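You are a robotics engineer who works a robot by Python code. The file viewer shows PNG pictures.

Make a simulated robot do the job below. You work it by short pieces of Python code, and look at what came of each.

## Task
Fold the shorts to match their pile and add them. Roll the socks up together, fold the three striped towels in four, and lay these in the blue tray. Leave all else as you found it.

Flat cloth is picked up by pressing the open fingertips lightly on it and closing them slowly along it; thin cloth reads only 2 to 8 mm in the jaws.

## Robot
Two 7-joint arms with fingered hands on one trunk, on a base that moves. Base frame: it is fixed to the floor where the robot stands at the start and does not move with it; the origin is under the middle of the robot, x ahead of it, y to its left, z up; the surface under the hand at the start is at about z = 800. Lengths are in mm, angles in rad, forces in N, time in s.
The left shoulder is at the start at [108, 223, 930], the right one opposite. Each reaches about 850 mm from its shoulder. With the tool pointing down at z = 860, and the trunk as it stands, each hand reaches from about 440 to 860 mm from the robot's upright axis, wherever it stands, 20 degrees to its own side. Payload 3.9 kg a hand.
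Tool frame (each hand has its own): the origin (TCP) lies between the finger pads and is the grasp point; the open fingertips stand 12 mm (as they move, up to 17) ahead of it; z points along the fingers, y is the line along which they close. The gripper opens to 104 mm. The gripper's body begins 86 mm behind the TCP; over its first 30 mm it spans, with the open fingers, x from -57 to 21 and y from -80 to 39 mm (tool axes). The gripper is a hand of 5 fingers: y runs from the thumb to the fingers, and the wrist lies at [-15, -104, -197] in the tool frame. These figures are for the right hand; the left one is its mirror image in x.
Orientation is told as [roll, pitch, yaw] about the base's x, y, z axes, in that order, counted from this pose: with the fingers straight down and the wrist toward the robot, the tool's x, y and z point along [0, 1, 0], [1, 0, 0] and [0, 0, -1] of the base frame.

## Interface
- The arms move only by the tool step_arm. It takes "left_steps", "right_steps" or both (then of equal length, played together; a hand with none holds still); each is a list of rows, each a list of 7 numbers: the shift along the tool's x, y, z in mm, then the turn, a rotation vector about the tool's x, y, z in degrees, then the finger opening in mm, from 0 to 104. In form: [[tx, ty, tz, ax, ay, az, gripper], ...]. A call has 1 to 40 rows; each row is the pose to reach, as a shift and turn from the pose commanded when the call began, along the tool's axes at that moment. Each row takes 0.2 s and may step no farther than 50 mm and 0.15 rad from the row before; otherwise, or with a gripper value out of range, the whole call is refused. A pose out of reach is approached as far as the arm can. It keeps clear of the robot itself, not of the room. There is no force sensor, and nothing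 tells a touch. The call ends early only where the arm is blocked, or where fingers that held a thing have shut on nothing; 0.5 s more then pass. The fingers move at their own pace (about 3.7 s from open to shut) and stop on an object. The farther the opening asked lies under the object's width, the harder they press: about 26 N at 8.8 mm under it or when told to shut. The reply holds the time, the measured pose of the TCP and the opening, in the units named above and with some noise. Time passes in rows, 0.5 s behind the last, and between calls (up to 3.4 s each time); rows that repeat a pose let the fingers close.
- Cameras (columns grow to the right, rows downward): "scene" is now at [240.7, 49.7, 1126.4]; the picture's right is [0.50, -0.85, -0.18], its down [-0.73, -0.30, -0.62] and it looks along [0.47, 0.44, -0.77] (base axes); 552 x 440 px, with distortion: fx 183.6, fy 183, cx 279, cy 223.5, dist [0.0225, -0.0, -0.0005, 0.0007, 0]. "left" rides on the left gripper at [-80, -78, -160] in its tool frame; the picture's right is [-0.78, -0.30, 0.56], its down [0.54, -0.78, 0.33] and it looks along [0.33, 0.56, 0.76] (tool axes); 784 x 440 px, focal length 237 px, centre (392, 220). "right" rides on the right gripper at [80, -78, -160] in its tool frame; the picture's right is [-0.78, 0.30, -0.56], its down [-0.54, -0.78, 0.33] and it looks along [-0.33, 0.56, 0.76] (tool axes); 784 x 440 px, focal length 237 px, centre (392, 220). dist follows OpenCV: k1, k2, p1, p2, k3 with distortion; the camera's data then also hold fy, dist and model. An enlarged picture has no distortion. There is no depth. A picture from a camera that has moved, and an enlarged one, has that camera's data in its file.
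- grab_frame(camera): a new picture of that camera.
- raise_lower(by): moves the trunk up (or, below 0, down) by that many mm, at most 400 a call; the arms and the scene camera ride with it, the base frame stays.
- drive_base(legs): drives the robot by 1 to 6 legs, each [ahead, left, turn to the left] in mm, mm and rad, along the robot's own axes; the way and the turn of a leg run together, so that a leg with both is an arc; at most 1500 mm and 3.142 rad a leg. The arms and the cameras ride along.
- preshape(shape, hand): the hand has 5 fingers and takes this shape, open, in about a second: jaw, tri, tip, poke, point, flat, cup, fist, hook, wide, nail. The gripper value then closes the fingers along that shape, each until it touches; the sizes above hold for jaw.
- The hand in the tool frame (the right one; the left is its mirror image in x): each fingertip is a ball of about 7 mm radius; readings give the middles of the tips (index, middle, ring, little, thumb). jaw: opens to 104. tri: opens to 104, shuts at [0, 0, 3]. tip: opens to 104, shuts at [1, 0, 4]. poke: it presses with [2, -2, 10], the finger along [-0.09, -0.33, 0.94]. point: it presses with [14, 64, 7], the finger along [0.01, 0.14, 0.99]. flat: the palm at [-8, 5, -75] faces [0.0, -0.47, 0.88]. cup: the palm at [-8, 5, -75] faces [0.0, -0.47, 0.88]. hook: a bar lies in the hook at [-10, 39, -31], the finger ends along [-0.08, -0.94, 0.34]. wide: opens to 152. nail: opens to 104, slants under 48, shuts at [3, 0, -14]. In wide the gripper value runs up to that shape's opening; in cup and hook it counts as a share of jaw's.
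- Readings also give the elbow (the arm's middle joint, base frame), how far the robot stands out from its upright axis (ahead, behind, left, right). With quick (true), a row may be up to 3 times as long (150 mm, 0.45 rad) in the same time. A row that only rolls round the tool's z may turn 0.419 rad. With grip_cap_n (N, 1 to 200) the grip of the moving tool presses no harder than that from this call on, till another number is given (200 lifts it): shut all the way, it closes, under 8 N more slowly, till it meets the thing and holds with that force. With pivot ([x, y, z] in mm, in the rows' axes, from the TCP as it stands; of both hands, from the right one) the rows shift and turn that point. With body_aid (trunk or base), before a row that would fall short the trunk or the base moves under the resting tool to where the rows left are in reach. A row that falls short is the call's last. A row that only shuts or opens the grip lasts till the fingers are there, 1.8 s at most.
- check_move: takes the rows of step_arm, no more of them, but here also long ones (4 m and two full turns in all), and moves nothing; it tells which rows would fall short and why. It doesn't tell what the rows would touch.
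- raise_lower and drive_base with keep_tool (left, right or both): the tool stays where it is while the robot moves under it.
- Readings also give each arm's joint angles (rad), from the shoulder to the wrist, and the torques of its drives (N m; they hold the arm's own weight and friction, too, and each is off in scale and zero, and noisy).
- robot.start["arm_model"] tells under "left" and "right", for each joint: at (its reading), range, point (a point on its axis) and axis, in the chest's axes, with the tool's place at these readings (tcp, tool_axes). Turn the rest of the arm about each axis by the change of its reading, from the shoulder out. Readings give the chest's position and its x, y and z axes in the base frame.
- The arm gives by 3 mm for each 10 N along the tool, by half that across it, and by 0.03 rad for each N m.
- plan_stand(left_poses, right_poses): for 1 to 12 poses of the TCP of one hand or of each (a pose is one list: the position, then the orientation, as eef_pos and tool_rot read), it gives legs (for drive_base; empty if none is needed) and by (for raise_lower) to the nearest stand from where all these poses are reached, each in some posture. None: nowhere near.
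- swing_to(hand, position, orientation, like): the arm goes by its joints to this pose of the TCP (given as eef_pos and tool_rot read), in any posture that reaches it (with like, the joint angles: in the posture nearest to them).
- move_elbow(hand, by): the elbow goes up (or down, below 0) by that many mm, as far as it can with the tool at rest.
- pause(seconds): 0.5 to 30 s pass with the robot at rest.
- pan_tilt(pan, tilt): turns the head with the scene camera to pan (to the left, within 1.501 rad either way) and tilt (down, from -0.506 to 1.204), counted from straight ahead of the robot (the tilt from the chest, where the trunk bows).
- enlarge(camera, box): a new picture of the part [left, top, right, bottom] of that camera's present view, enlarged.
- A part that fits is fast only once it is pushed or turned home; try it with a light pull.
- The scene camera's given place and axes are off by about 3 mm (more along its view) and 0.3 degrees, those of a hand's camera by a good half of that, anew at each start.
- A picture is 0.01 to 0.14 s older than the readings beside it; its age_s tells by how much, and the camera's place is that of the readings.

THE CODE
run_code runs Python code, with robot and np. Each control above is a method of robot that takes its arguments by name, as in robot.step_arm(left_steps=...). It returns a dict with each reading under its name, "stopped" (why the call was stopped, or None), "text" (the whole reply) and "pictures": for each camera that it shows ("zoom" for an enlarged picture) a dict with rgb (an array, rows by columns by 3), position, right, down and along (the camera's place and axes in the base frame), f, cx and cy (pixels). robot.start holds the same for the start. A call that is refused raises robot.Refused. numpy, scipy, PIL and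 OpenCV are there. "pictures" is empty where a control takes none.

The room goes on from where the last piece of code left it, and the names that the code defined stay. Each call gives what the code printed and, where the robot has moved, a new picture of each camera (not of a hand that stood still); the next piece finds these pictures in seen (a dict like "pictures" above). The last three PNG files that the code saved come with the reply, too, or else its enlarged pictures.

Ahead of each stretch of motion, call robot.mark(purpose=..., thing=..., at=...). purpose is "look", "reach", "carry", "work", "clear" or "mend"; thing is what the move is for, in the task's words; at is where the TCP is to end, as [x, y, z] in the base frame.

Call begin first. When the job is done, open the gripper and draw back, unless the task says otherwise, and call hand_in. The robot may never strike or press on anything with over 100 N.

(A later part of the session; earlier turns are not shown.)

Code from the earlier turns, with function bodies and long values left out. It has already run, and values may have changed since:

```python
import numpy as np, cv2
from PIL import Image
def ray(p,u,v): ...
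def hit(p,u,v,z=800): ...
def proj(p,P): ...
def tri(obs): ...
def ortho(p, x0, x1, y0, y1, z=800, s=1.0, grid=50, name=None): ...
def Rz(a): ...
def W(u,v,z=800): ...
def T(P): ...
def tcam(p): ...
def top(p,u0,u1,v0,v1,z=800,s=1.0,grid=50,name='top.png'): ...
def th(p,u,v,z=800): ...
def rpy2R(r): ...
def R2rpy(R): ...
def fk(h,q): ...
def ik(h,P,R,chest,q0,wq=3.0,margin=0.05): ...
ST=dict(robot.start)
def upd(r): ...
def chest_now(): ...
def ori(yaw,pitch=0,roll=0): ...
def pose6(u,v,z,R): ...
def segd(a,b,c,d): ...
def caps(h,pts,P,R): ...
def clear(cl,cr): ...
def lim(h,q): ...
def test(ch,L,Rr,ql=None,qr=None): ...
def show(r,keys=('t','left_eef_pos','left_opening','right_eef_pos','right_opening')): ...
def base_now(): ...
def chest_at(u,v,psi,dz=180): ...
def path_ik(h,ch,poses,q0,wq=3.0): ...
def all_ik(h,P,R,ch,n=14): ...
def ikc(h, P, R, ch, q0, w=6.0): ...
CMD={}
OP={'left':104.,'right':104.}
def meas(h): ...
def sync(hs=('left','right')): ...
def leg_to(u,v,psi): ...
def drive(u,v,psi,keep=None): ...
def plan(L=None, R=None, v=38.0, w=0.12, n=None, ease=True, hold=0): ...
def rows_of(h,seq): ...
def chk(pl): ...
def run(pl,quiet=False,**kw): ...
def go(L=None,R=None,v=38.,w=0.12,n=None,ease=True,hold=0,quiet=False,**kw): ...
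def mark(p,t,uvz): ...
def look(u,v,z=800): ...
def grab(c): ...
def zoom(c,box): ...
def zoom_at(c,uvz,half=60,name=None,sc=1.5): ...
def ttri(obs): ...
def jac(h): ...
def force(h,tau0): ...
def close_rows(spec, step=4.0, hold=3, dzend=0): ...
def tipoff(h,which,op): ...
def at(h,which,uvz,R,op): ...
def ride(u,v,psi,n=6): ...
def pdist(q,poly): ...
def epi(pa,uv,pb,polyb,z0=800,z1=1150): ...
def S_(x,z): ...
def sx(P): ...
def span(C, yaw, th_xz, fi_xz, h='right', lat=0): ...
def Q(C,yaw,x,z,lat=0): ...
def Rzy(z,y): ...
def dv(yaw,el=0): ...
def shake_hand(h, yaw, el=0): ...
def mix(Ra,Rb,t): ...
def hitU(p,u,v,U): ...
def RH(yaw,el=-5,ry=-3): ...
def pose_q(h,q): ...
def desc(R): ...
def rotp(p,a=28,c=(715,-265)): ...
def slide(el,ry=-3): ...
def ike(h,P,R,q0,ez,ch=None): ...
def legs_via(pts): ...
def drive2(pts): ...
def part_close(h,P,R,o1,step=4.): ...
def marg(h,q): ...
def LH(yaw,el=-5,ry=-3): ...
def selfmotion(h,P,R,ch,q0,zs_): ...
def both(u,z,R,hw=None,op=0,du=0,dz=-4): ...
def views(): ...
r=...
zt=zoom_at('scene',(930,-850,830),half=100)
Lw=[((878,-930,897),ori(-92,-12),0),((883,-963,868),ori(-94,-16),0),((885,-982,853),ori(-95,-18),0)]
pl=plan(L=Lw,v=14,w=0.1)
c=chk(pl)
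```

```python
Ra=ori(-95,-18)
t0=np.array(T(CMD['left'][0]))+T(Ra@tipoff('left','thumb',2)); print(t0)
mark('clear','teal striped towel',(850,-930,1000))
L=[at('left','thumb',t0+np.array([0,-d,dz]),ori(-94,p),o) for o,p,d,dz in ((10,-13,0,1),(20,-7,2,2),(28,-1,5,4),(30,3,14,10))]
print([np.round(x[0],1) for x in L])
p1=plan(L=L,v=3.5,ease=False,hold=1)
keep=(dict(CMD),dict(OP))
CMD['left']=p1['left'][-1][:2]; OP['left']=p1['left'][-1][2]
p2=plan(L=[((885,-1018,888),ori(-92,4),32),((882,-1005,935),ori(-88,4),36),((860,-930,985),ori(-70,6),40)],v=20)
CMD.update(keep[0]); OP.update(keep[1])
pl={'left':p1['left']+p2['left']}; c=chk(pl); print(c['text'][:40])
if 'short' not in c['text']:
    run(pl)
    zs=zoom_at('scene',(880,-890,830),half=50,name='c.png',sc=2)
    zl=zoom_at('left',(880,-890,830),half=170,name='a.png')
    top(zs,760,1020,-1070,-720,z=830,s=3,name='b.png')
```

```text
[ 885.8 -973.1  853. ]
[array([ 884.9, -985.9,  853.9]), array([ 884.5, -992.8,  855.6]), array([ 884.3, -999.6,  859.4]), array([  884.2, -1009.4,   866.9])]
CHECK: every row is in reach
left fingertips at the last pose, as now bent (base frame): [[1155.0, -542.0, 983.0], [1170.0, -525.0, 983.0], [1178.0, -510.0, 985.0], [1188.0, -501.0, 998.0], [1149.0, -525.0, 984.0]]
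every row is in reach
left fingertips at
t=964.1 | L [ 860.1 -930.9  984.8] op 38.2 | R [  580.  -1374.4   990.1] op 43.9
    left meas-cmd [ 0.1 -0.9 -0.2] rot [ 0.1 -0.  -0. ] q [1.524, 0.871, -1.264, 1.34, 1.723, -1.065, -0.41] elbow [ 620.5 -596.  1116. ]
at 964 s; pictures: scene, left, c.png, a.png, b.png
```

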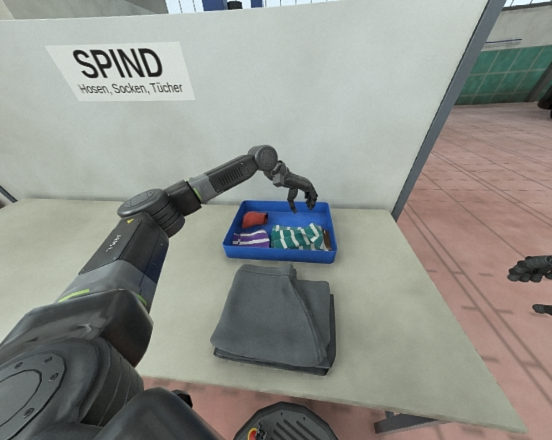

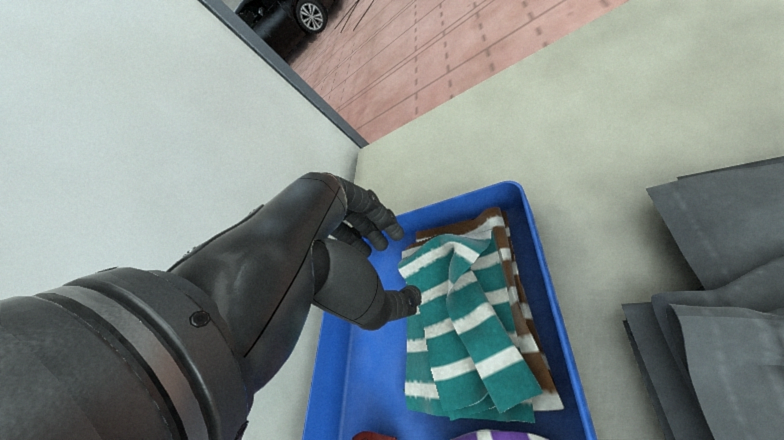

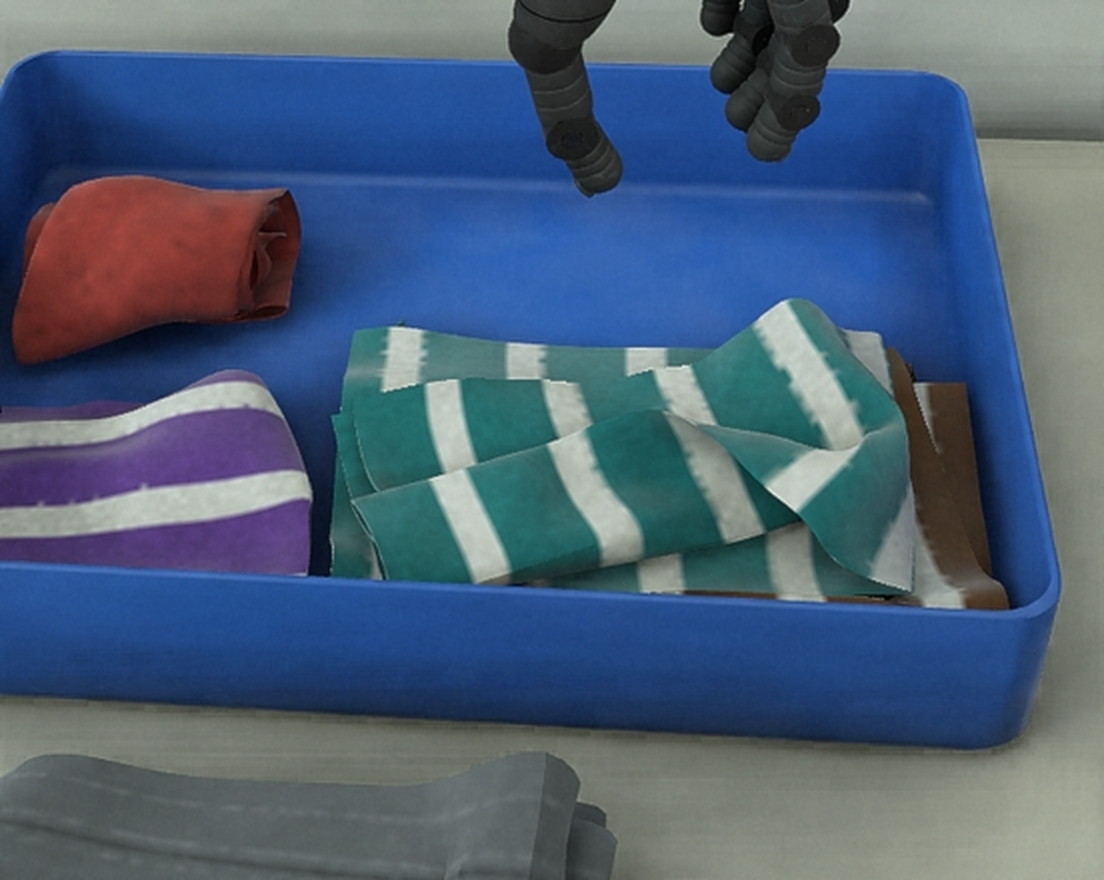

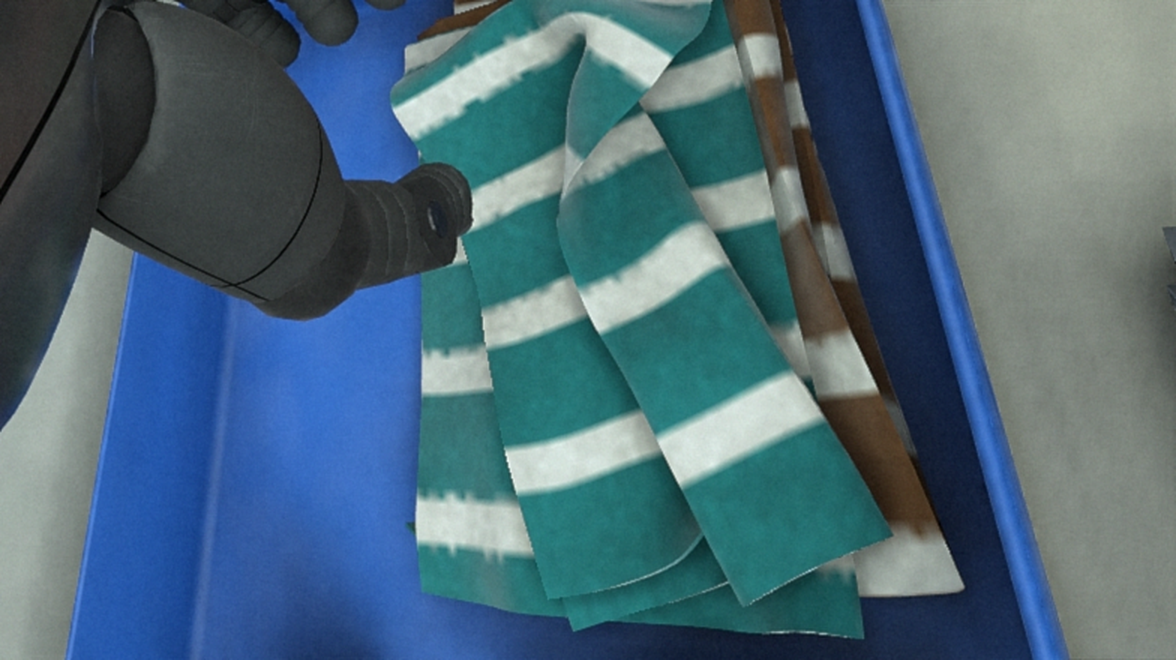

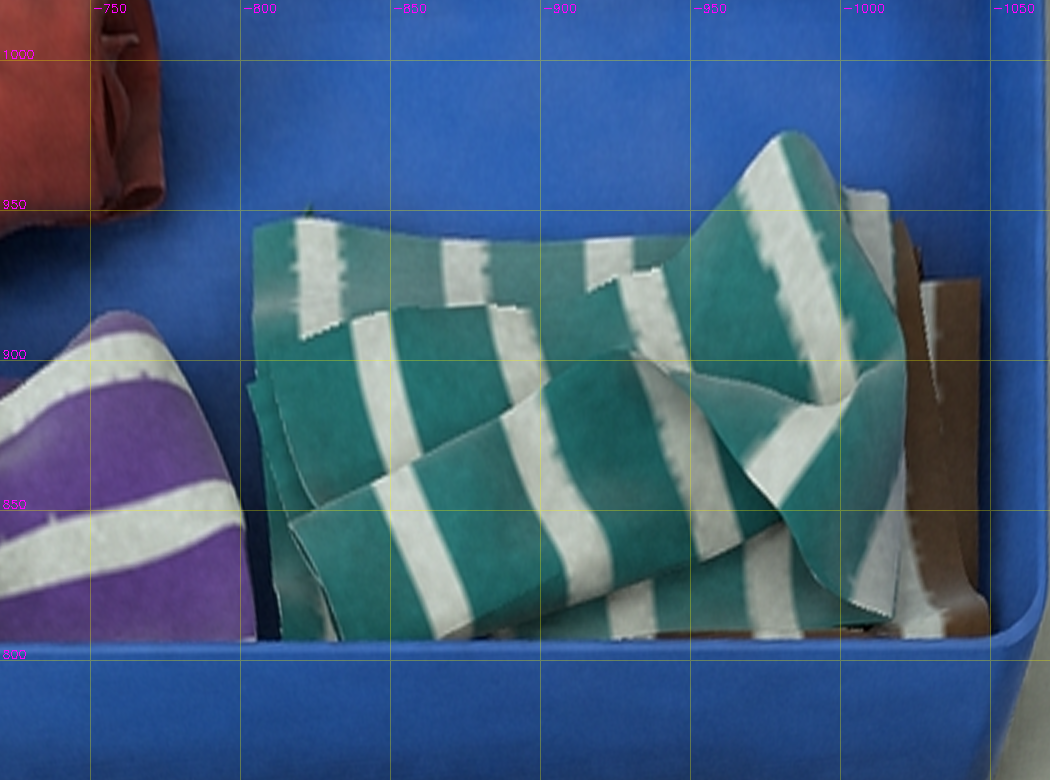

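```python
zsA=zoom_at('scene',(860,-850,840),half=22,name='c.png',sc=2)
zlA=zoom_at('left',(860,-850,840),half=90,name='a.png',sc=1.5)
zlB=zoom_at('left',(880,-970,845),half=80,name='b.png',sc=1.5)
print(zsA['rgb'].shape,zlA['rgb'].shape, T(zsA['position']),T(zlA['position']))
```

```text
(443, 552, 3) (440, 784, 3) [ 314.6 -918.  1358.7] [ 752.8 -870.1 1136.4]
at 964 s; pictures: c.png, a.png, b.png
```

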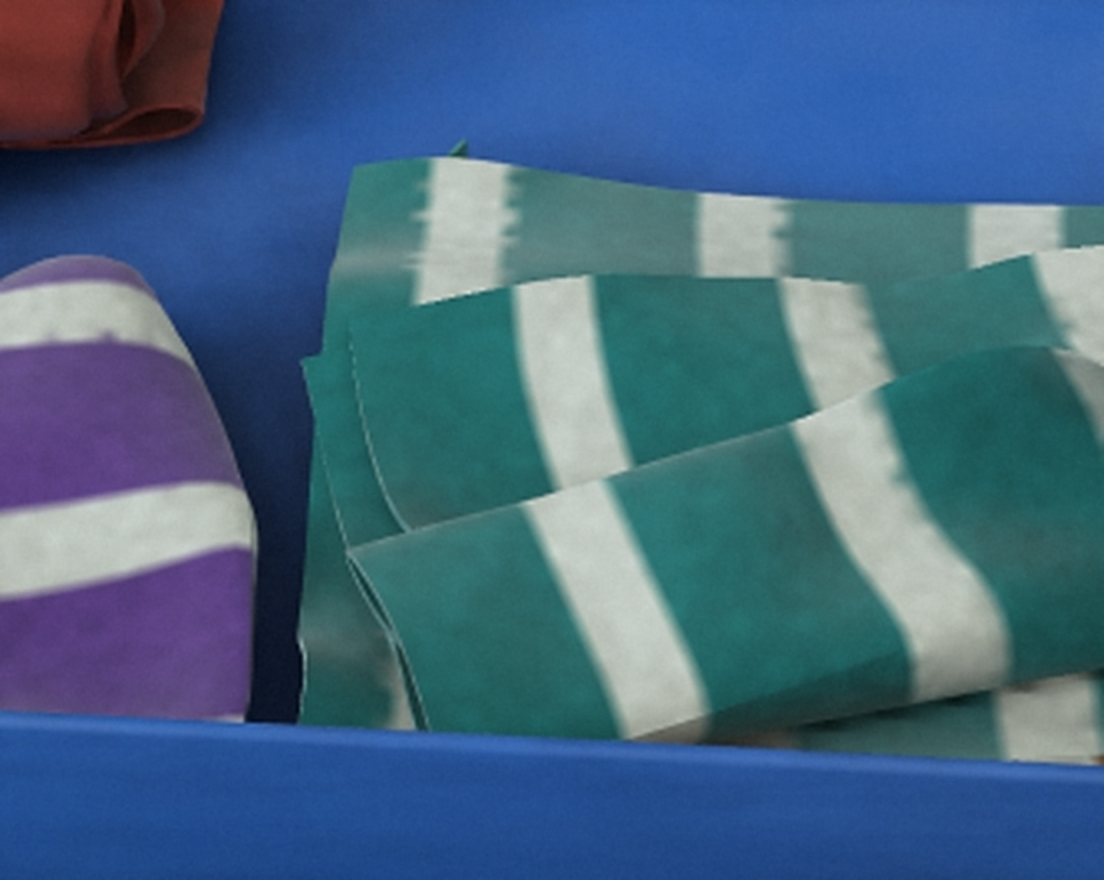

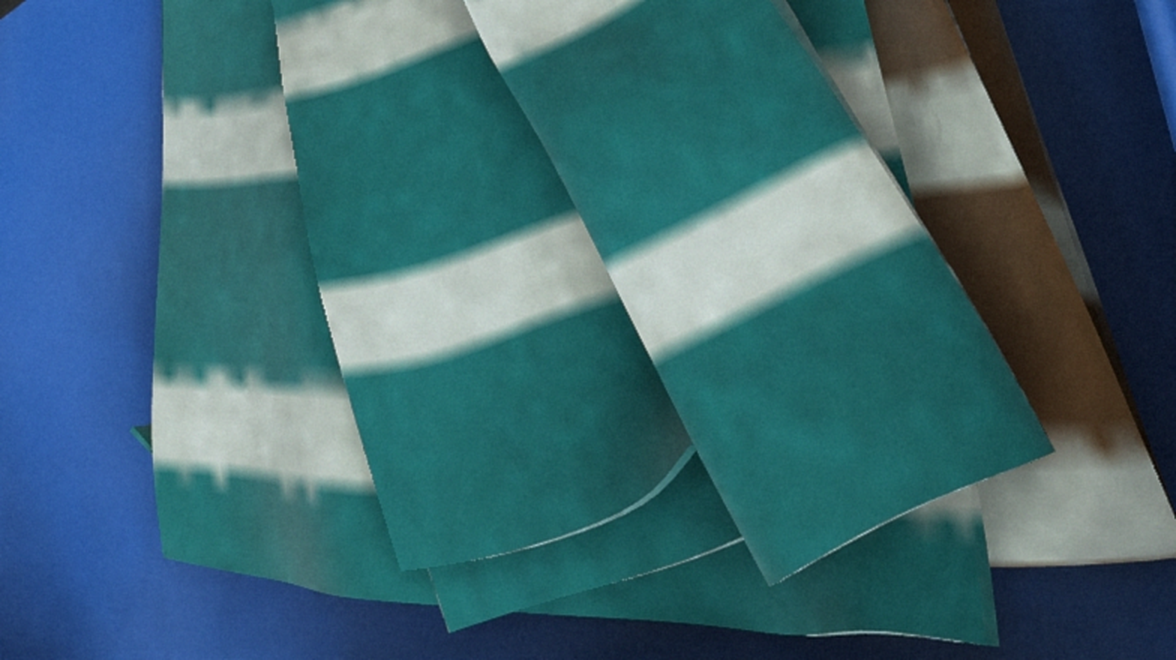

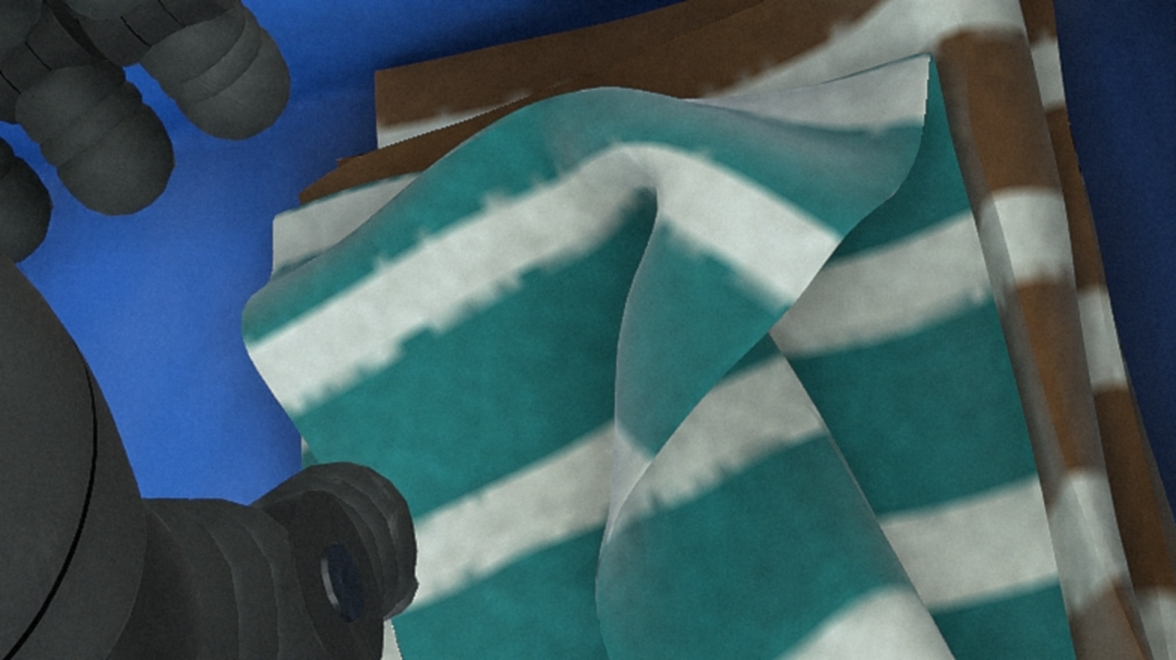

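```python
def t2(a,b,ps=None,pl=None):
    return ttri([(ps or zsA,a[0]/2,a[1]/2*443/440),(pl or zlA,b[0]/1.5,b[1]/1.5)])
pts={'flap corner':((350,549),(773,585)),'flap st1 left':((525,502),(657,362)),'flap st1 right':((607,478),(608,263)),'flap st2 left':((790,424),(503,68)),
'upper far corner top':((350,320),(401,571)),'upper far corner inner':((303,359),(449,632)),'upper far st1 left':((514,287),(344,375)),'upper far st1 right':((592,274),(321,285)),'upper far st2 left':((779,277),(287,99)),
'lower far corner':((355,166),(163,557)),'lower far st left':((432,158),(153,465)),'lower far st2':((700,193),(162,186))}
for k,(a,b) in pts.items(): print(k,*t2(a,b))
for z in (820,830): print('lower near corner',z,th(zlA,998/1.5,645/1.5,z),'hinge end',th(zlA,1054/1.5,451/1.5,z+12),'fold near',th(zlB,932/1.5,57/1.5,z),'fold far',th(zlB,275/1.5,215/1.5,z))
pl_=grab('left'); 
for uv in ((596,436),(560,300),(524,190),(500,184),(420,207)): print('rim',th(pl_,*uv,865))
```

```text
flap corner [ 837.1 -819.4  838.4] [0.8 0.8]
flap st1 left [ 850.5 -846.   837.9] [0.5 0.5]
flap st1 right [ 856.5 -859.   838.6] [0.7 0.7]
flap st2 left [ 871.8 -888.1  838.4] [0.9 0.9]
upper far corner top [ 901.  -810.8  830.5] [1.1 1.1]
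upper far corner inner [ 894.6 -803.2  826.6] [1. 1.]
upper far st1 left [ 909.2 -838.2  832.7] [0.9 0.9]
upper far st1 right [ 912.8 -851.6  833.4] [1.1 1.1]
upper far st2 left [ 923.3 -883.1  825.6] [0.9 0.9]
lower far corner [ 957.1 -803.5  818.2] [1.1 1.1]
lower far st left [ 958.6 -817.8  819.7] [1.2 1.2]
lower far st2 [ 962.7 -866.3  810.8] [0.9 0.9]
lower near corner 820 [ 811.5 -814.7  820. ] hinge end [ 797.1 -840.3  832. ] fold near [  819.1 -1021.3   820. ] fold far [  968.3 -1018.3   820. ]
lower near corner 830 [ 809.7 -816.4  830. ] hinge end [ 795.6 -841.3  842. ] fold near [  817.  -1016.6   830. ] fold far [  961.5 -1013.7   830. ]
rim [ 764.1 -821.2  865. ]
rim [ 762.3 -916.2  865. ]
rim [  766.8 -1041.    865. ]
rim [  790.5 -1059.6   865. ]
rim [  906.7 -1063.7   865. ]
at 964 s; pictures: none, as the robot has not moved
```

```python
zsB=zoom_at('scene',(885,-940,845),half=22,name='c.png',sc=2)
zlB=zoom_at('left',(870,-925,845),half=85,name='b.png',sc=1.5)
ch=chest_now(); q0=np.array(ST['left_joint angles'])
for yaw in (-10,0,10):
  for pit in (-25,-15,-5):
    out=[]
    for P in ((850,-893,846),(816,-855,840),(915,-870,910)):
        q,e,pts=ikc('left',W(*P),ori(yaw,pit),ch,q0); out.append((round(e,1),marg('left',q),np.round(T(pts[3])).tolist()))
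    print(yaw,pit,out)
```

```text
-10 -25 [(0.0, (0.66, 6), [636.0, -655.0, 1092.0]), (0.0, (0.67, 6), [619.0, -603.0, 1091.0]), (0.0, (0.59, 6), [645.0, -700.0, 1123.0])]
-10 -15 [(0.0, (0.74, 6), [626.0, -625.0, 1081.0]), (0.0, (0.74, 6), [606.0, -578.0, 1080.0]), (0.0, (0.7, 6), [637.0, -651.0, 1113.0])]
-10 -5 [(0.0, (0.78, 6), [614.0, -602.0, 1064.0]), (0.0, (0.77, 4), [591.0, -558.0, 1064.0]), (0.0, (0.79, 6), [626.0, -619.0, 1098.0])]
0 -25 [(0.0, (0.64, 6), [636.0, -654.0, 1095.0]), (0.0, (0.65, 6), [619.0, -602.0, 1094.0]), (0.0, (0.58, 6), [645.0, -697.0, 1125.0])]
0 -15 [(0.0, (0.69, 6), [628.0, -630.0, 1086.0]), (0.0, (0.69, 6), [609.0, -582.0, 1085.0]), (0.0, (0.67, 6), [638.0, -655.0, 1118.0])]
0 -5 [(0.0, (0.71, 6), [619.0, -612.0, 1072.0]), (0.0, (0.7, 6), [598.0, -568.0, 1071.0]), (0.0, (0.72, 6), [629.0, -626.0, 1105.0])]
10 -25 [(0.0, (0.62, 6), [636.0, -654.0, 1098.0]), (0.0, (0.63, 6), [620.0, -603.0, 1098.0]), (0.0, (0.56, 6), [645.0, -696.0, 1127.0])]
10 -15 [(0.0, (0.65, 6), [631.0, -636.0, 1093.0]), (0.0, (0.64, 6), [613.0, -589.0, 1091.0]), (0.0, (0.63, 6), [639.0, -660.0, 1123.0])]
10 -5 [(0.0, (0.63, 6), [626.0, -624.0, 1082.0]), (0.0, (0.62, 6), [607.0, -580.0, 1080.0]), (0.0, (0.66, 6), [633.0, -637.0, 1113.0])]
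at 964 s; pictures: c.png, b.png
```

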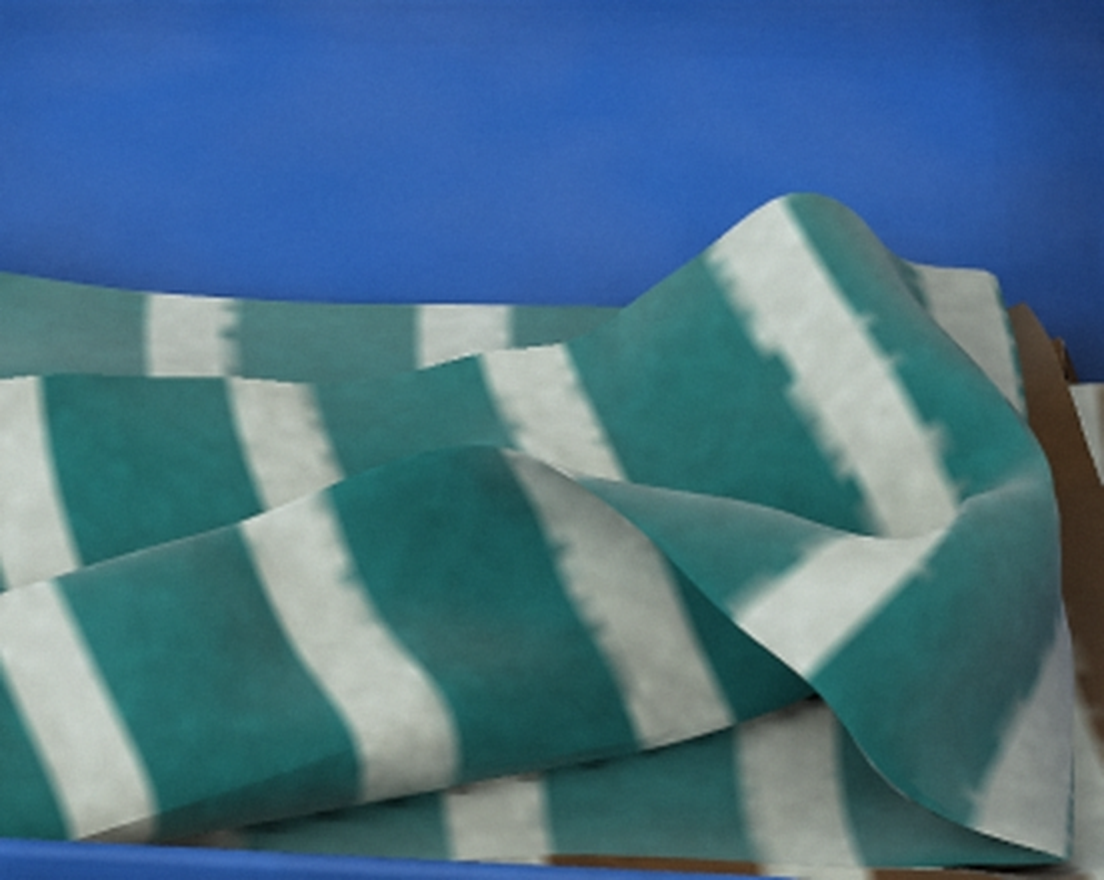

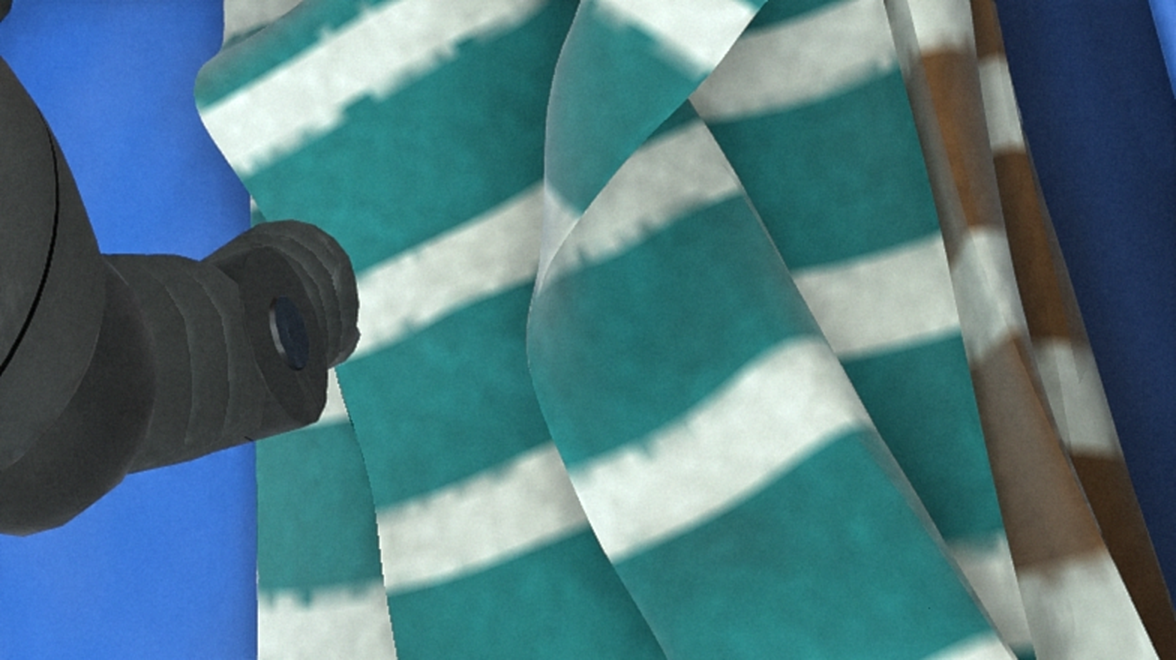

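```python
pts={'flap st2 left':((241,521),(612,563)),'flap st2 right':((329,486),(568,471)),'flap st3 left':((503,450),(538,292)),'flap st3 right':((578,477),(582,218)),
'edge st4 left':((730,619),(704,81)),'upper far st2 left':((228,378),(388,597)),'upper far st2 right':((311,383),(377,512)),'upper far st4 left':((706,250),(243,178)),'upper far st4 right':((783,196),(200,108)),
'lower near st(-925) l':((444,858),(962,330)),'lower near st r':((552,860),(943,232))}
for k,(a,b) in pts.items(): print(k,*t2(a,b,zsB,zlB))
for uv in ((865,428),(815,340),(740,193),(703,120)): print('hinge',th(zlB,uv[0]/1.5,uv[1]/1.5,835))
```

```text
flap st2 left [ 872.6 -888.1  838.3] [0.5 0.5]
flap st2 right [ 877.5 -902.3  842.6] [0.5 0.5]
flap st3 left [ 875.7 -930.6  854.2] [0.7 0.7]
flap st3 right [ 864.6 -942.   858.8] [0.2 0.2]
edge st4 left [ 843.1 -966.1  849.7] [0.3 0.3]
upper far st2 left [ 923.9 -882.8  824.8] [0.4 0.4]
upper far st2 right [ 927.5 -897.7  821.4] [0.9 0.9]
upper far st4 left [ 952.2 -965.3  835. ] [0.1 0.1]
upper far st4 right [ 957.1 -978.7  844.7] [0.8 0.8]
lower near st(-925) l [ 812.5 -924.1  824.6] [1.3 1.3]
lower near st r [ 812.5 -940.5  825.5] [1.1 1.1]
hinge [ 828.4 -909.1  835. ]
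hinge [ 834.4 -923.4  835. ]
hinge [ 843.8 -949.7  835. ]
hinge [ 848.9 -964.   835. ]
at 964 s; pictures: none, as the robot has not moved
```

```python
Rf=ori(0,-18)
ws=[((862,-918,940),ori(-28,-6),58),at('left','fing',(900,-910,872),Rf,64),at('left','fing',(899,-910,835),Rf,64)]
print([np.round(w[0],1) for w in ws])
mark('mend','teal striped towel',ws[-1][0])
pl=plan(L=ws,v=18,w=0.12); c=chk(pl); print(c['text'][:40])
if 'short' not in c['text']:
    run(pl)
    zs=zoom_at('scene',(870,-890,845),half=35,name='c.png',sc=2)
    zl=zoom_at('left',(870,-890,840),half=130,name='a.png')
```

```text
[array([ 862, -918,  940]), array([ 864.2, -912.5,  888. ]), array([ 863.2, -912.5,  851. ])]
CHECK: every row is in reach
left fingertips at the last pose, as now bent (base frame): [[1175.0, -504.0, 839.0], [1167.0, -489.0, 840.0], [1163.0, -472.0, 843.0], [1162.0, -456.0, 854.0], [1124.0, -519.0, 857.0]]
every row is in reach
left fingertips at
t=967.9 | L [ 862.9 -913.4  851.3] op 63.8 | R [  579.6 -1374.4   990.3] op 43.9
    left meas-cmd [-0.3 -0.9  0.3] rot [0.1 0.  0.1] q [1.496, 0.672, -1.529, 1.234, 1.196, -1.311, 1.028] elbow [ 638.5 -659.  1099. ]
at 968 s; pictures: scene, left, c.png, a.png
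```

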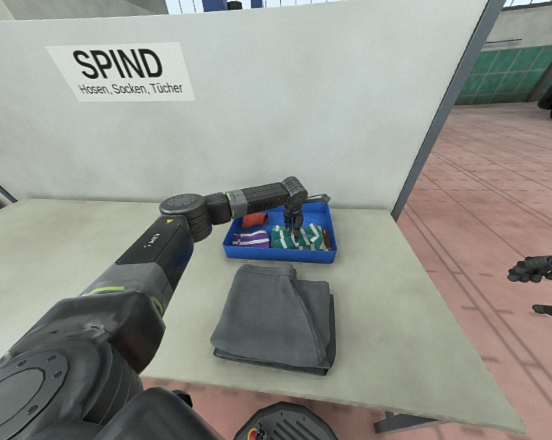

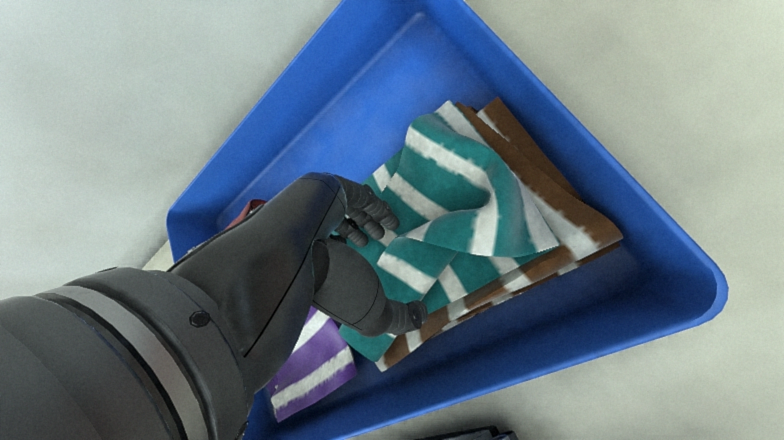

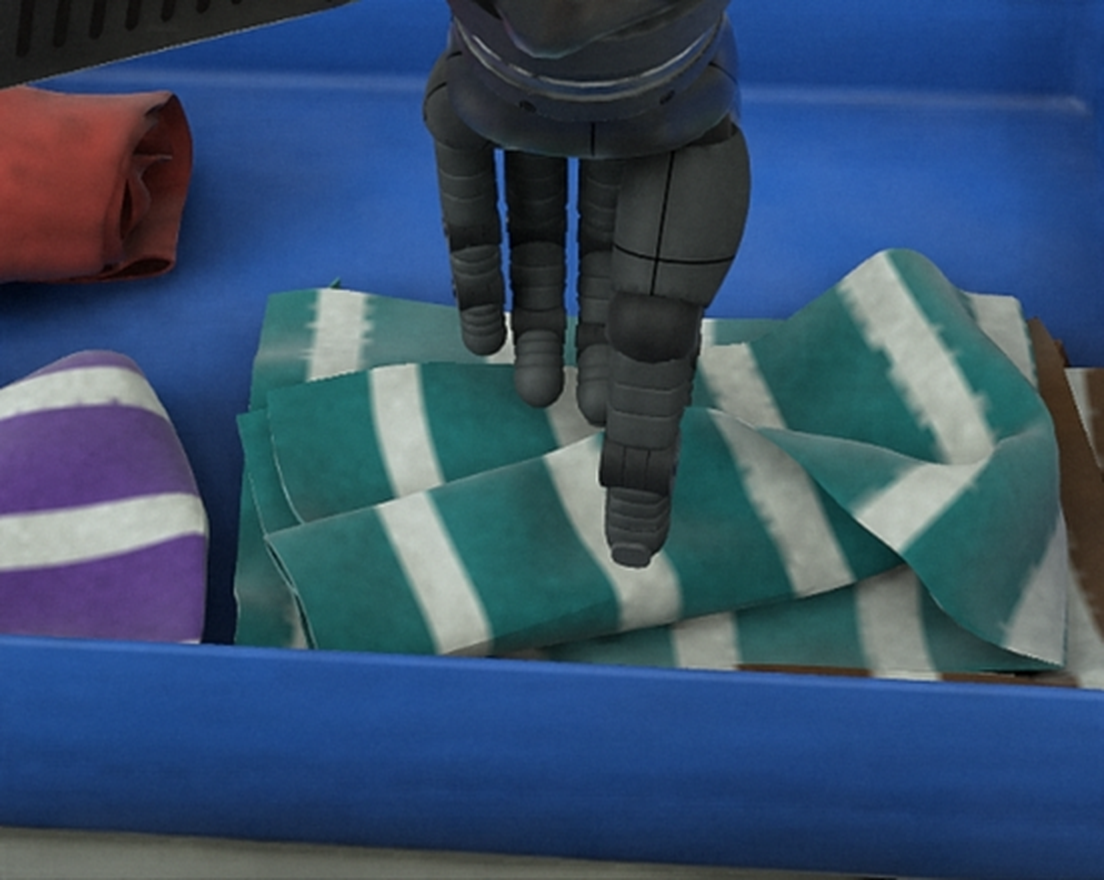

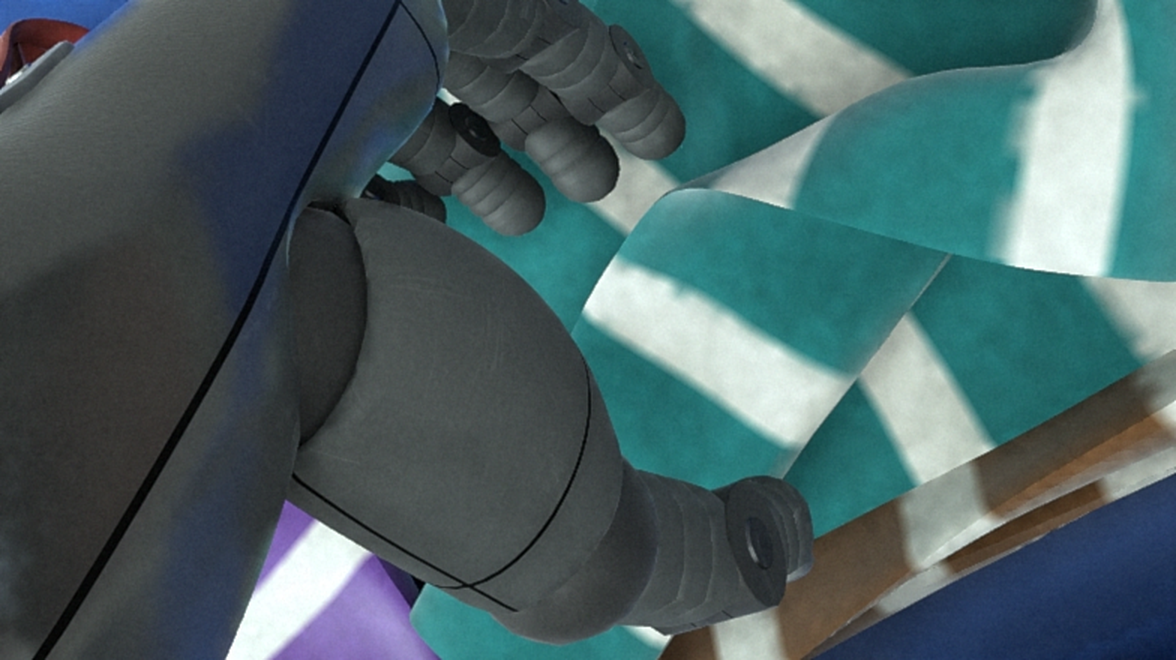

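```python
for z in (816,820,824,828,832):
    P=hit(zl,600/1.5,213/1.5,z); P2=hit(zl,672/1.5,178/1.5,z)
    print(z,T(P),np.round(proj(zlB,P)[0]*1.5),T(P2),np.round(proj(zlB,P2)[0]*1.5))
print('stripe2 left boundary in zlB: (388,597)-(583,520); right boundary (377,512)-(552,440)')
print([T(CMD['left'][0]+CMD['left'][1]@np.array(t)) for t in ST['left_fingertips']])
```

```text
816 [ 895.9 -892.1  816. ] [539. 550.] [ 893.5 -911.4  816. ] [544. 441.]
820 [ 894.8 -894.   820. ] [535. 537.] [ 892.5 -912.9  820. ] [539. 429.]
824 [ 893.8 -895.9  824. ] [531. 524.] [ 891.5 -914.5  824. ] [535. 418.]
828 [ 892.7 -897.9  828. ] [526. 510.] [ 890.4 -916.   828. ] [531. 406.]
832 [ 891.6 -899.8  832. ] [522. 497.] [ 889.4 -917.6  832. ] [526. 394.]
stripe2 left boundary in zlB: (388,597)-(583,520); right boundary (377,512)-(552,440)
[array([ 899.1, -918.2,  835. ]), array([ 899.5, -901.2,  834.8]), array([ 900.5, -884.7,  839.2]), array([ 907.2, -869.3,  848.6]), array([ 823.9, -912. ,  861. ])]
at 968 s; pictures: none, as the robot has not moved
```

```python
ws=[at('left','fing',(888,-910,830.5),ori(0,-18),60),at('left','fing',(868,-908,830.5),ori(2,-18),54),at('left','fing',(850,-902,832),ori(7,-18),46),at('left','fing',(837,-883,835),ori(14,-18),36),at('left','fing',(829,-867,837.5),ori(18,-18),28)]
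print([np.round(w[0],1) for w in ws])
mark('mend','teal striped towel',ws[-1][0])
pl=plan(L=ws,v=6,w=0.06,ease=False); c=chk(pl); print(c['text'][:40],len(pl['left']))
if 'short' not in c['text']:
    run(pl)
    zs=zoom_at('scene',(860,-880,845),half=35,name='c.png',sc=2)
    zl=zoom_at('left',(840,-880,840),half=130,name='a.png')
    print([T(CMD['left'][0]+CMD['left'][1]@np.array(t)) for t in ST['left_fingertips']])
```

```text
[array([ 854.1, -912.5,  845.8]), array([ 837. , -911.6,  844.9]), array([ 823.2, -907.8,  845.2]), array([ 815.8, -890.9,  846.6]), array([ 812. , -875.2,  847.9])]
CHECK: every row is in reach
left fingertips at the last pose, as now bent (base frame): [[1119.0, -474.0, 832.0], [1108.0, -461.0, 832.0], [1098.0, -448.0, 836.0], [1093.0, -432.0, 847.0], [1059.0, -519.0, 858.0]]
every row is in reach
left fingertips at 13
t=971.5 | L [ 811.9 -876.5  848.3] op 29.6 | R [  579.8 -1374.3   990.2] op 43.9
    left meas-cmd [-0.1 -1.4  0.4] rot [ 0.4 -0.1  0. ] q [1.489, 0.827, -1.552, 1.548, 1.131, -1.445, 1.491] elbow [ 624.5 -609.7 1100. ]
[array([ 832. , -874.8,  837.9]), array([ 826.3, -859.3,  838. ]), array([ 822.3, -842.4,  841. ]), array([ 824.3, -827.3,  852. ]), array([ 791.3, -882.8,  851.3])]
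at 972 s; pictures: scene, left, c.png, a.png
```

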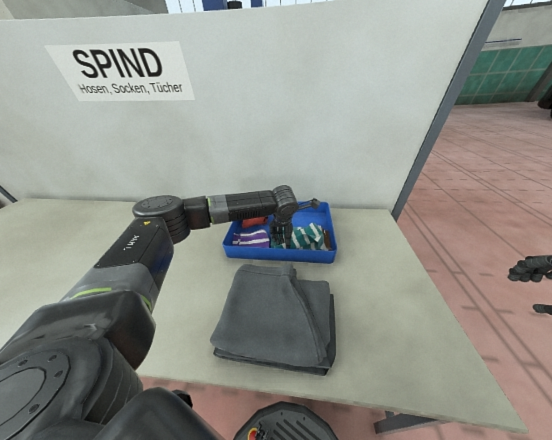

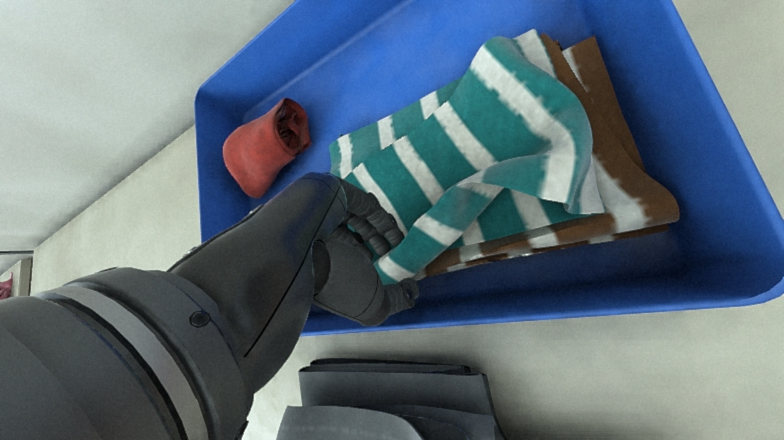

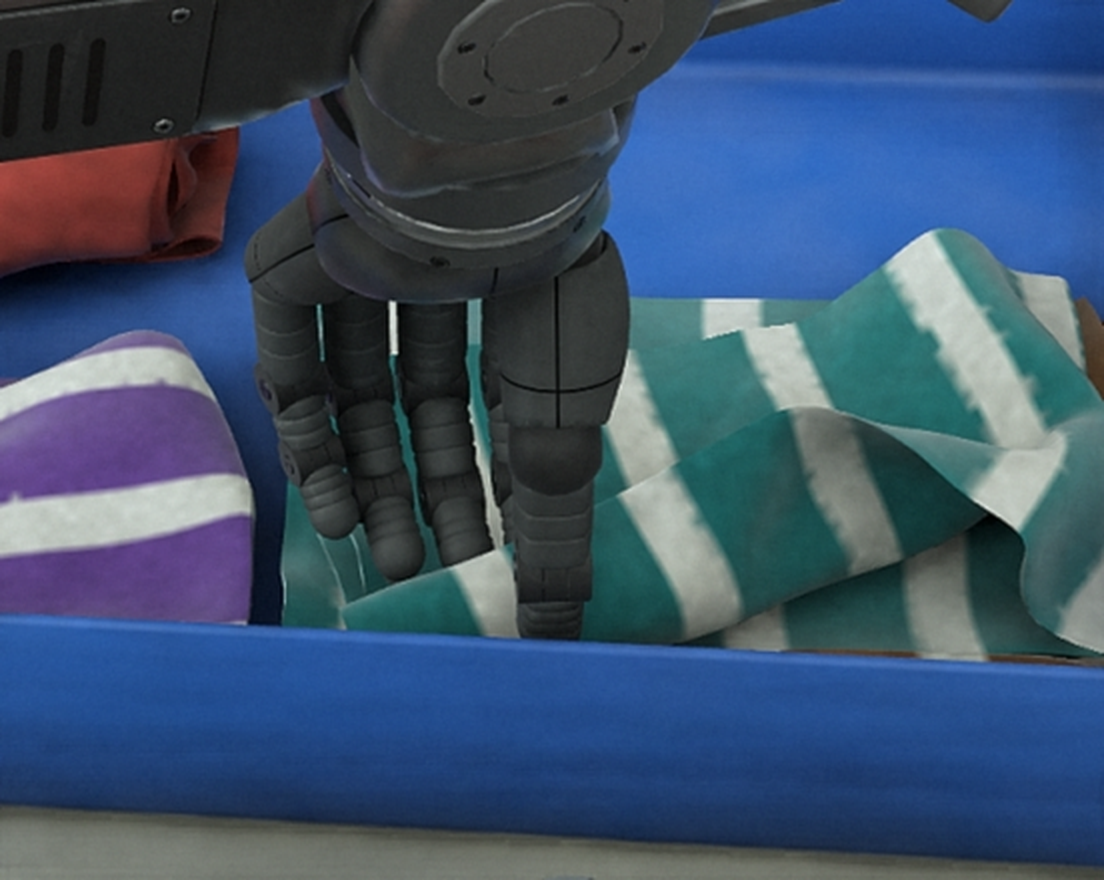

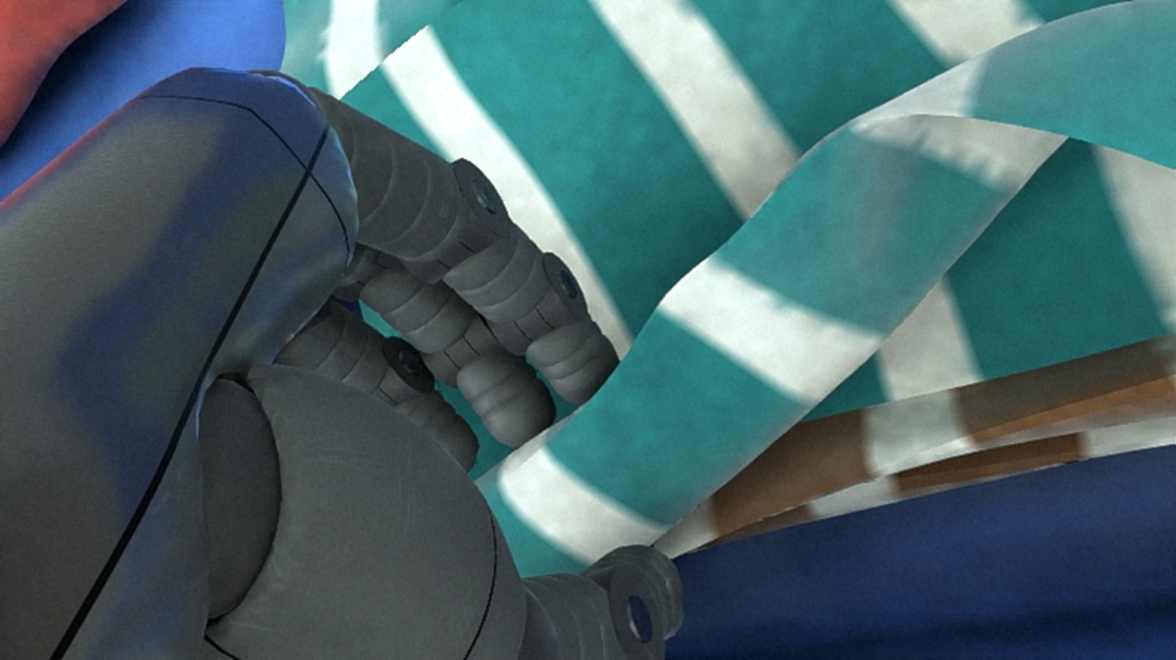

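```python
def t3(a,b): return t2(a,b,zs,zl)
for k,(a,b) in {'st2 left edge':((619,495),(660,310)),'st2 right edge':((675,463),(713,256)),'st1 left edge':((453,567),(499,470)),'st1 right edge':((497,549),(545,442)),'st3 left':((790,409),(858,125))}.items(): print(k,*t3(a,b))
for z in (830,836,842):
    print(z,'hinge',[th(zl,u/1.5,v/1.5,z) for u,v in ((670,528),(815,400),(880,343),(1010,195))])
    print(z,'corner',th(zs,341/2,608/2,z))
pl_=grab('left')
print('upper far st1',th(pl_,358,166,831),'rim',th(pl_,450,329,865),th(pl_,600,322,865),'wall foot',th(pl_,500,285,803))
Image.fromarray(pl_['rgb'][100:380,280:720]).resize((1320,840),Image.LANCZOS).save('a.png')
```

```text
st2 left edge [ 839.7 -896.7  847.9] [0.5 0.5]
st2 right edge [ 845.1 -910.3  854.8] [0.5 0.5]
st1 left edge [ 818.  -856.1  841.7] [0.2 0.2]
st1 right edge [ 821.6 -867.5  844.4] [0.7 0.7]
st3 left [ 856.6 -938.8  864.4] [0.9 0.9]
830 hinge [array([ 801.2, -883.6,  830. ]), array([ 819.1, -916.1,  830. ]), array([ 826.5, -929.7,  830. ]), array([ 846. , -956.4,  830. ])]
830 corner [ 814.3 -828.   830. ]
836 hinge [array([ 801.6, -886. ,  836. ]), array([ 818.9, -917.5,  836. ]), array([ 826.1, -930.6,  836. ]), array([ 845. , -956.6,  836. ])]
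836 corner [ 808.6 -829.   836. ]
842 hinge [array([ 801.9, -888.4,  842. ]), array([ 818.8, -918.9,  842. ]), array([ 825.7, -931.6,  842. ]), array([ 844. , -956.7,  842. ])]
842 corner [ 803.  -830.1  842. ]
upper far st1 [ 914.8 -846.   831. ] rim [ 765.5 -912.9  865. ] [ 764.5 -991.1  865. ] wall foot [ 779.2 -944.7  803. ]
at 972 s; pictures: a.png
```

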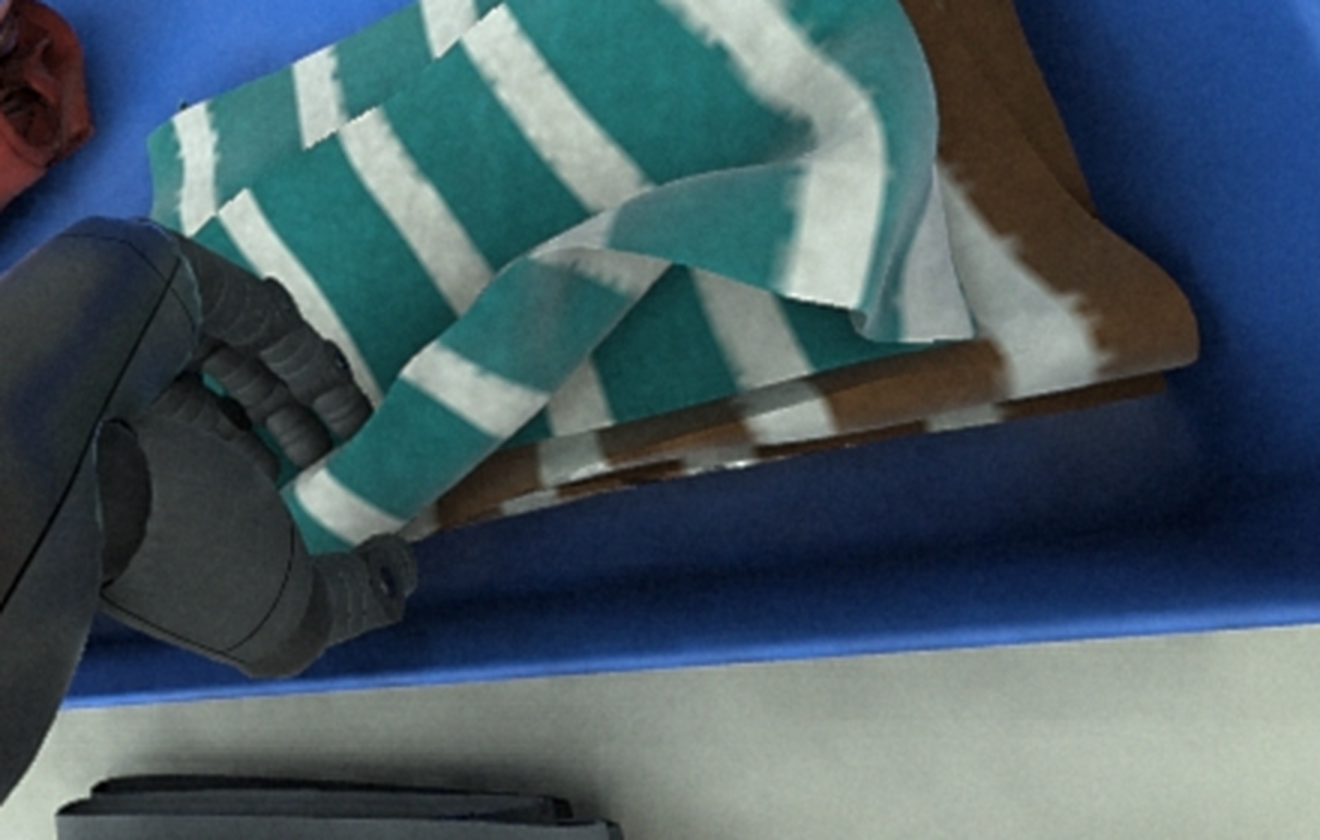

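```python
ws=[at('left','thumb',(792,-883,841.5),ori(18,-10),27),at('left','thumb',(795,-882,840.5),ori(18,-11),15),at('left','thumb',(800,-880.5,840.5),ori(18,-13),0)]
print([np.round(w[0],1) for w in ws])
mark('mend','teal striped towel',ws[-1][0])
p0=plan(L=ws[:1],v=3,w=0.05,ease=False)
keep=(dict(CMD),dict(OP)); CMD['left']=p0['left'][-1][:2]; OP['left']=27
p1=plan(L=ws[1:],n=7,ease=False,hold=3)
CMD.update(keep[0]); OP.update(keep[1])
pl={'left':p0['left']+p1['left']}; c=chk(pl); print(c['text'][:40],len(pl['left']))
if 'short' not in c['text']:
    run(pl,grip_cap_n=10)
    zs=zoom_at('scene',(860,-880,845),half=35,name='c.png',sc=2)
    zl=zoom_at('left',(830,-880,840),half=110,name='a.png')
    print(ST['left_fingertips'])
```

```text
[array([ 812.1, -876.5,  840.6]), array([ 809.5, -877.3,  840.4]), array([ 807.5, -878. ,  841.5])]
CHECK: every row is in reach
left fingertips at the last pose, as now bent (base frame): [[1104.0, -489.0, 833.0], [1093.0, -477.0, 833.0], [1083.0, -463.0, 837.0], [1078.0, -449.0, 848.0], [1069.0, -512.0, 844.0]]
every row is in reach
left fingertips at 13
t=974.6 | L [ 808.  -879.2  842.3] op 0.0 | R [  579.8 -1374.4   990.2] op 43.9
    left meas-cmd [ 0.4 -1.2  0.8] rot [0.3 0.1 0. ] q [1.496, 0.829, -1.602, 1.623, 1.04, -1.436, 1.587] elbow [ 624.9 -608.8 1101. ]
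[[-6.6, 4.8, 4.8], [11.2, 0.5, 4.6], [27.9, 0.2, -0.4], [42.7, 2.1, -12.0], [0.0, -10.3, 3.9]]
at 975 s; pictures: scene, left, c.png, a.png
```

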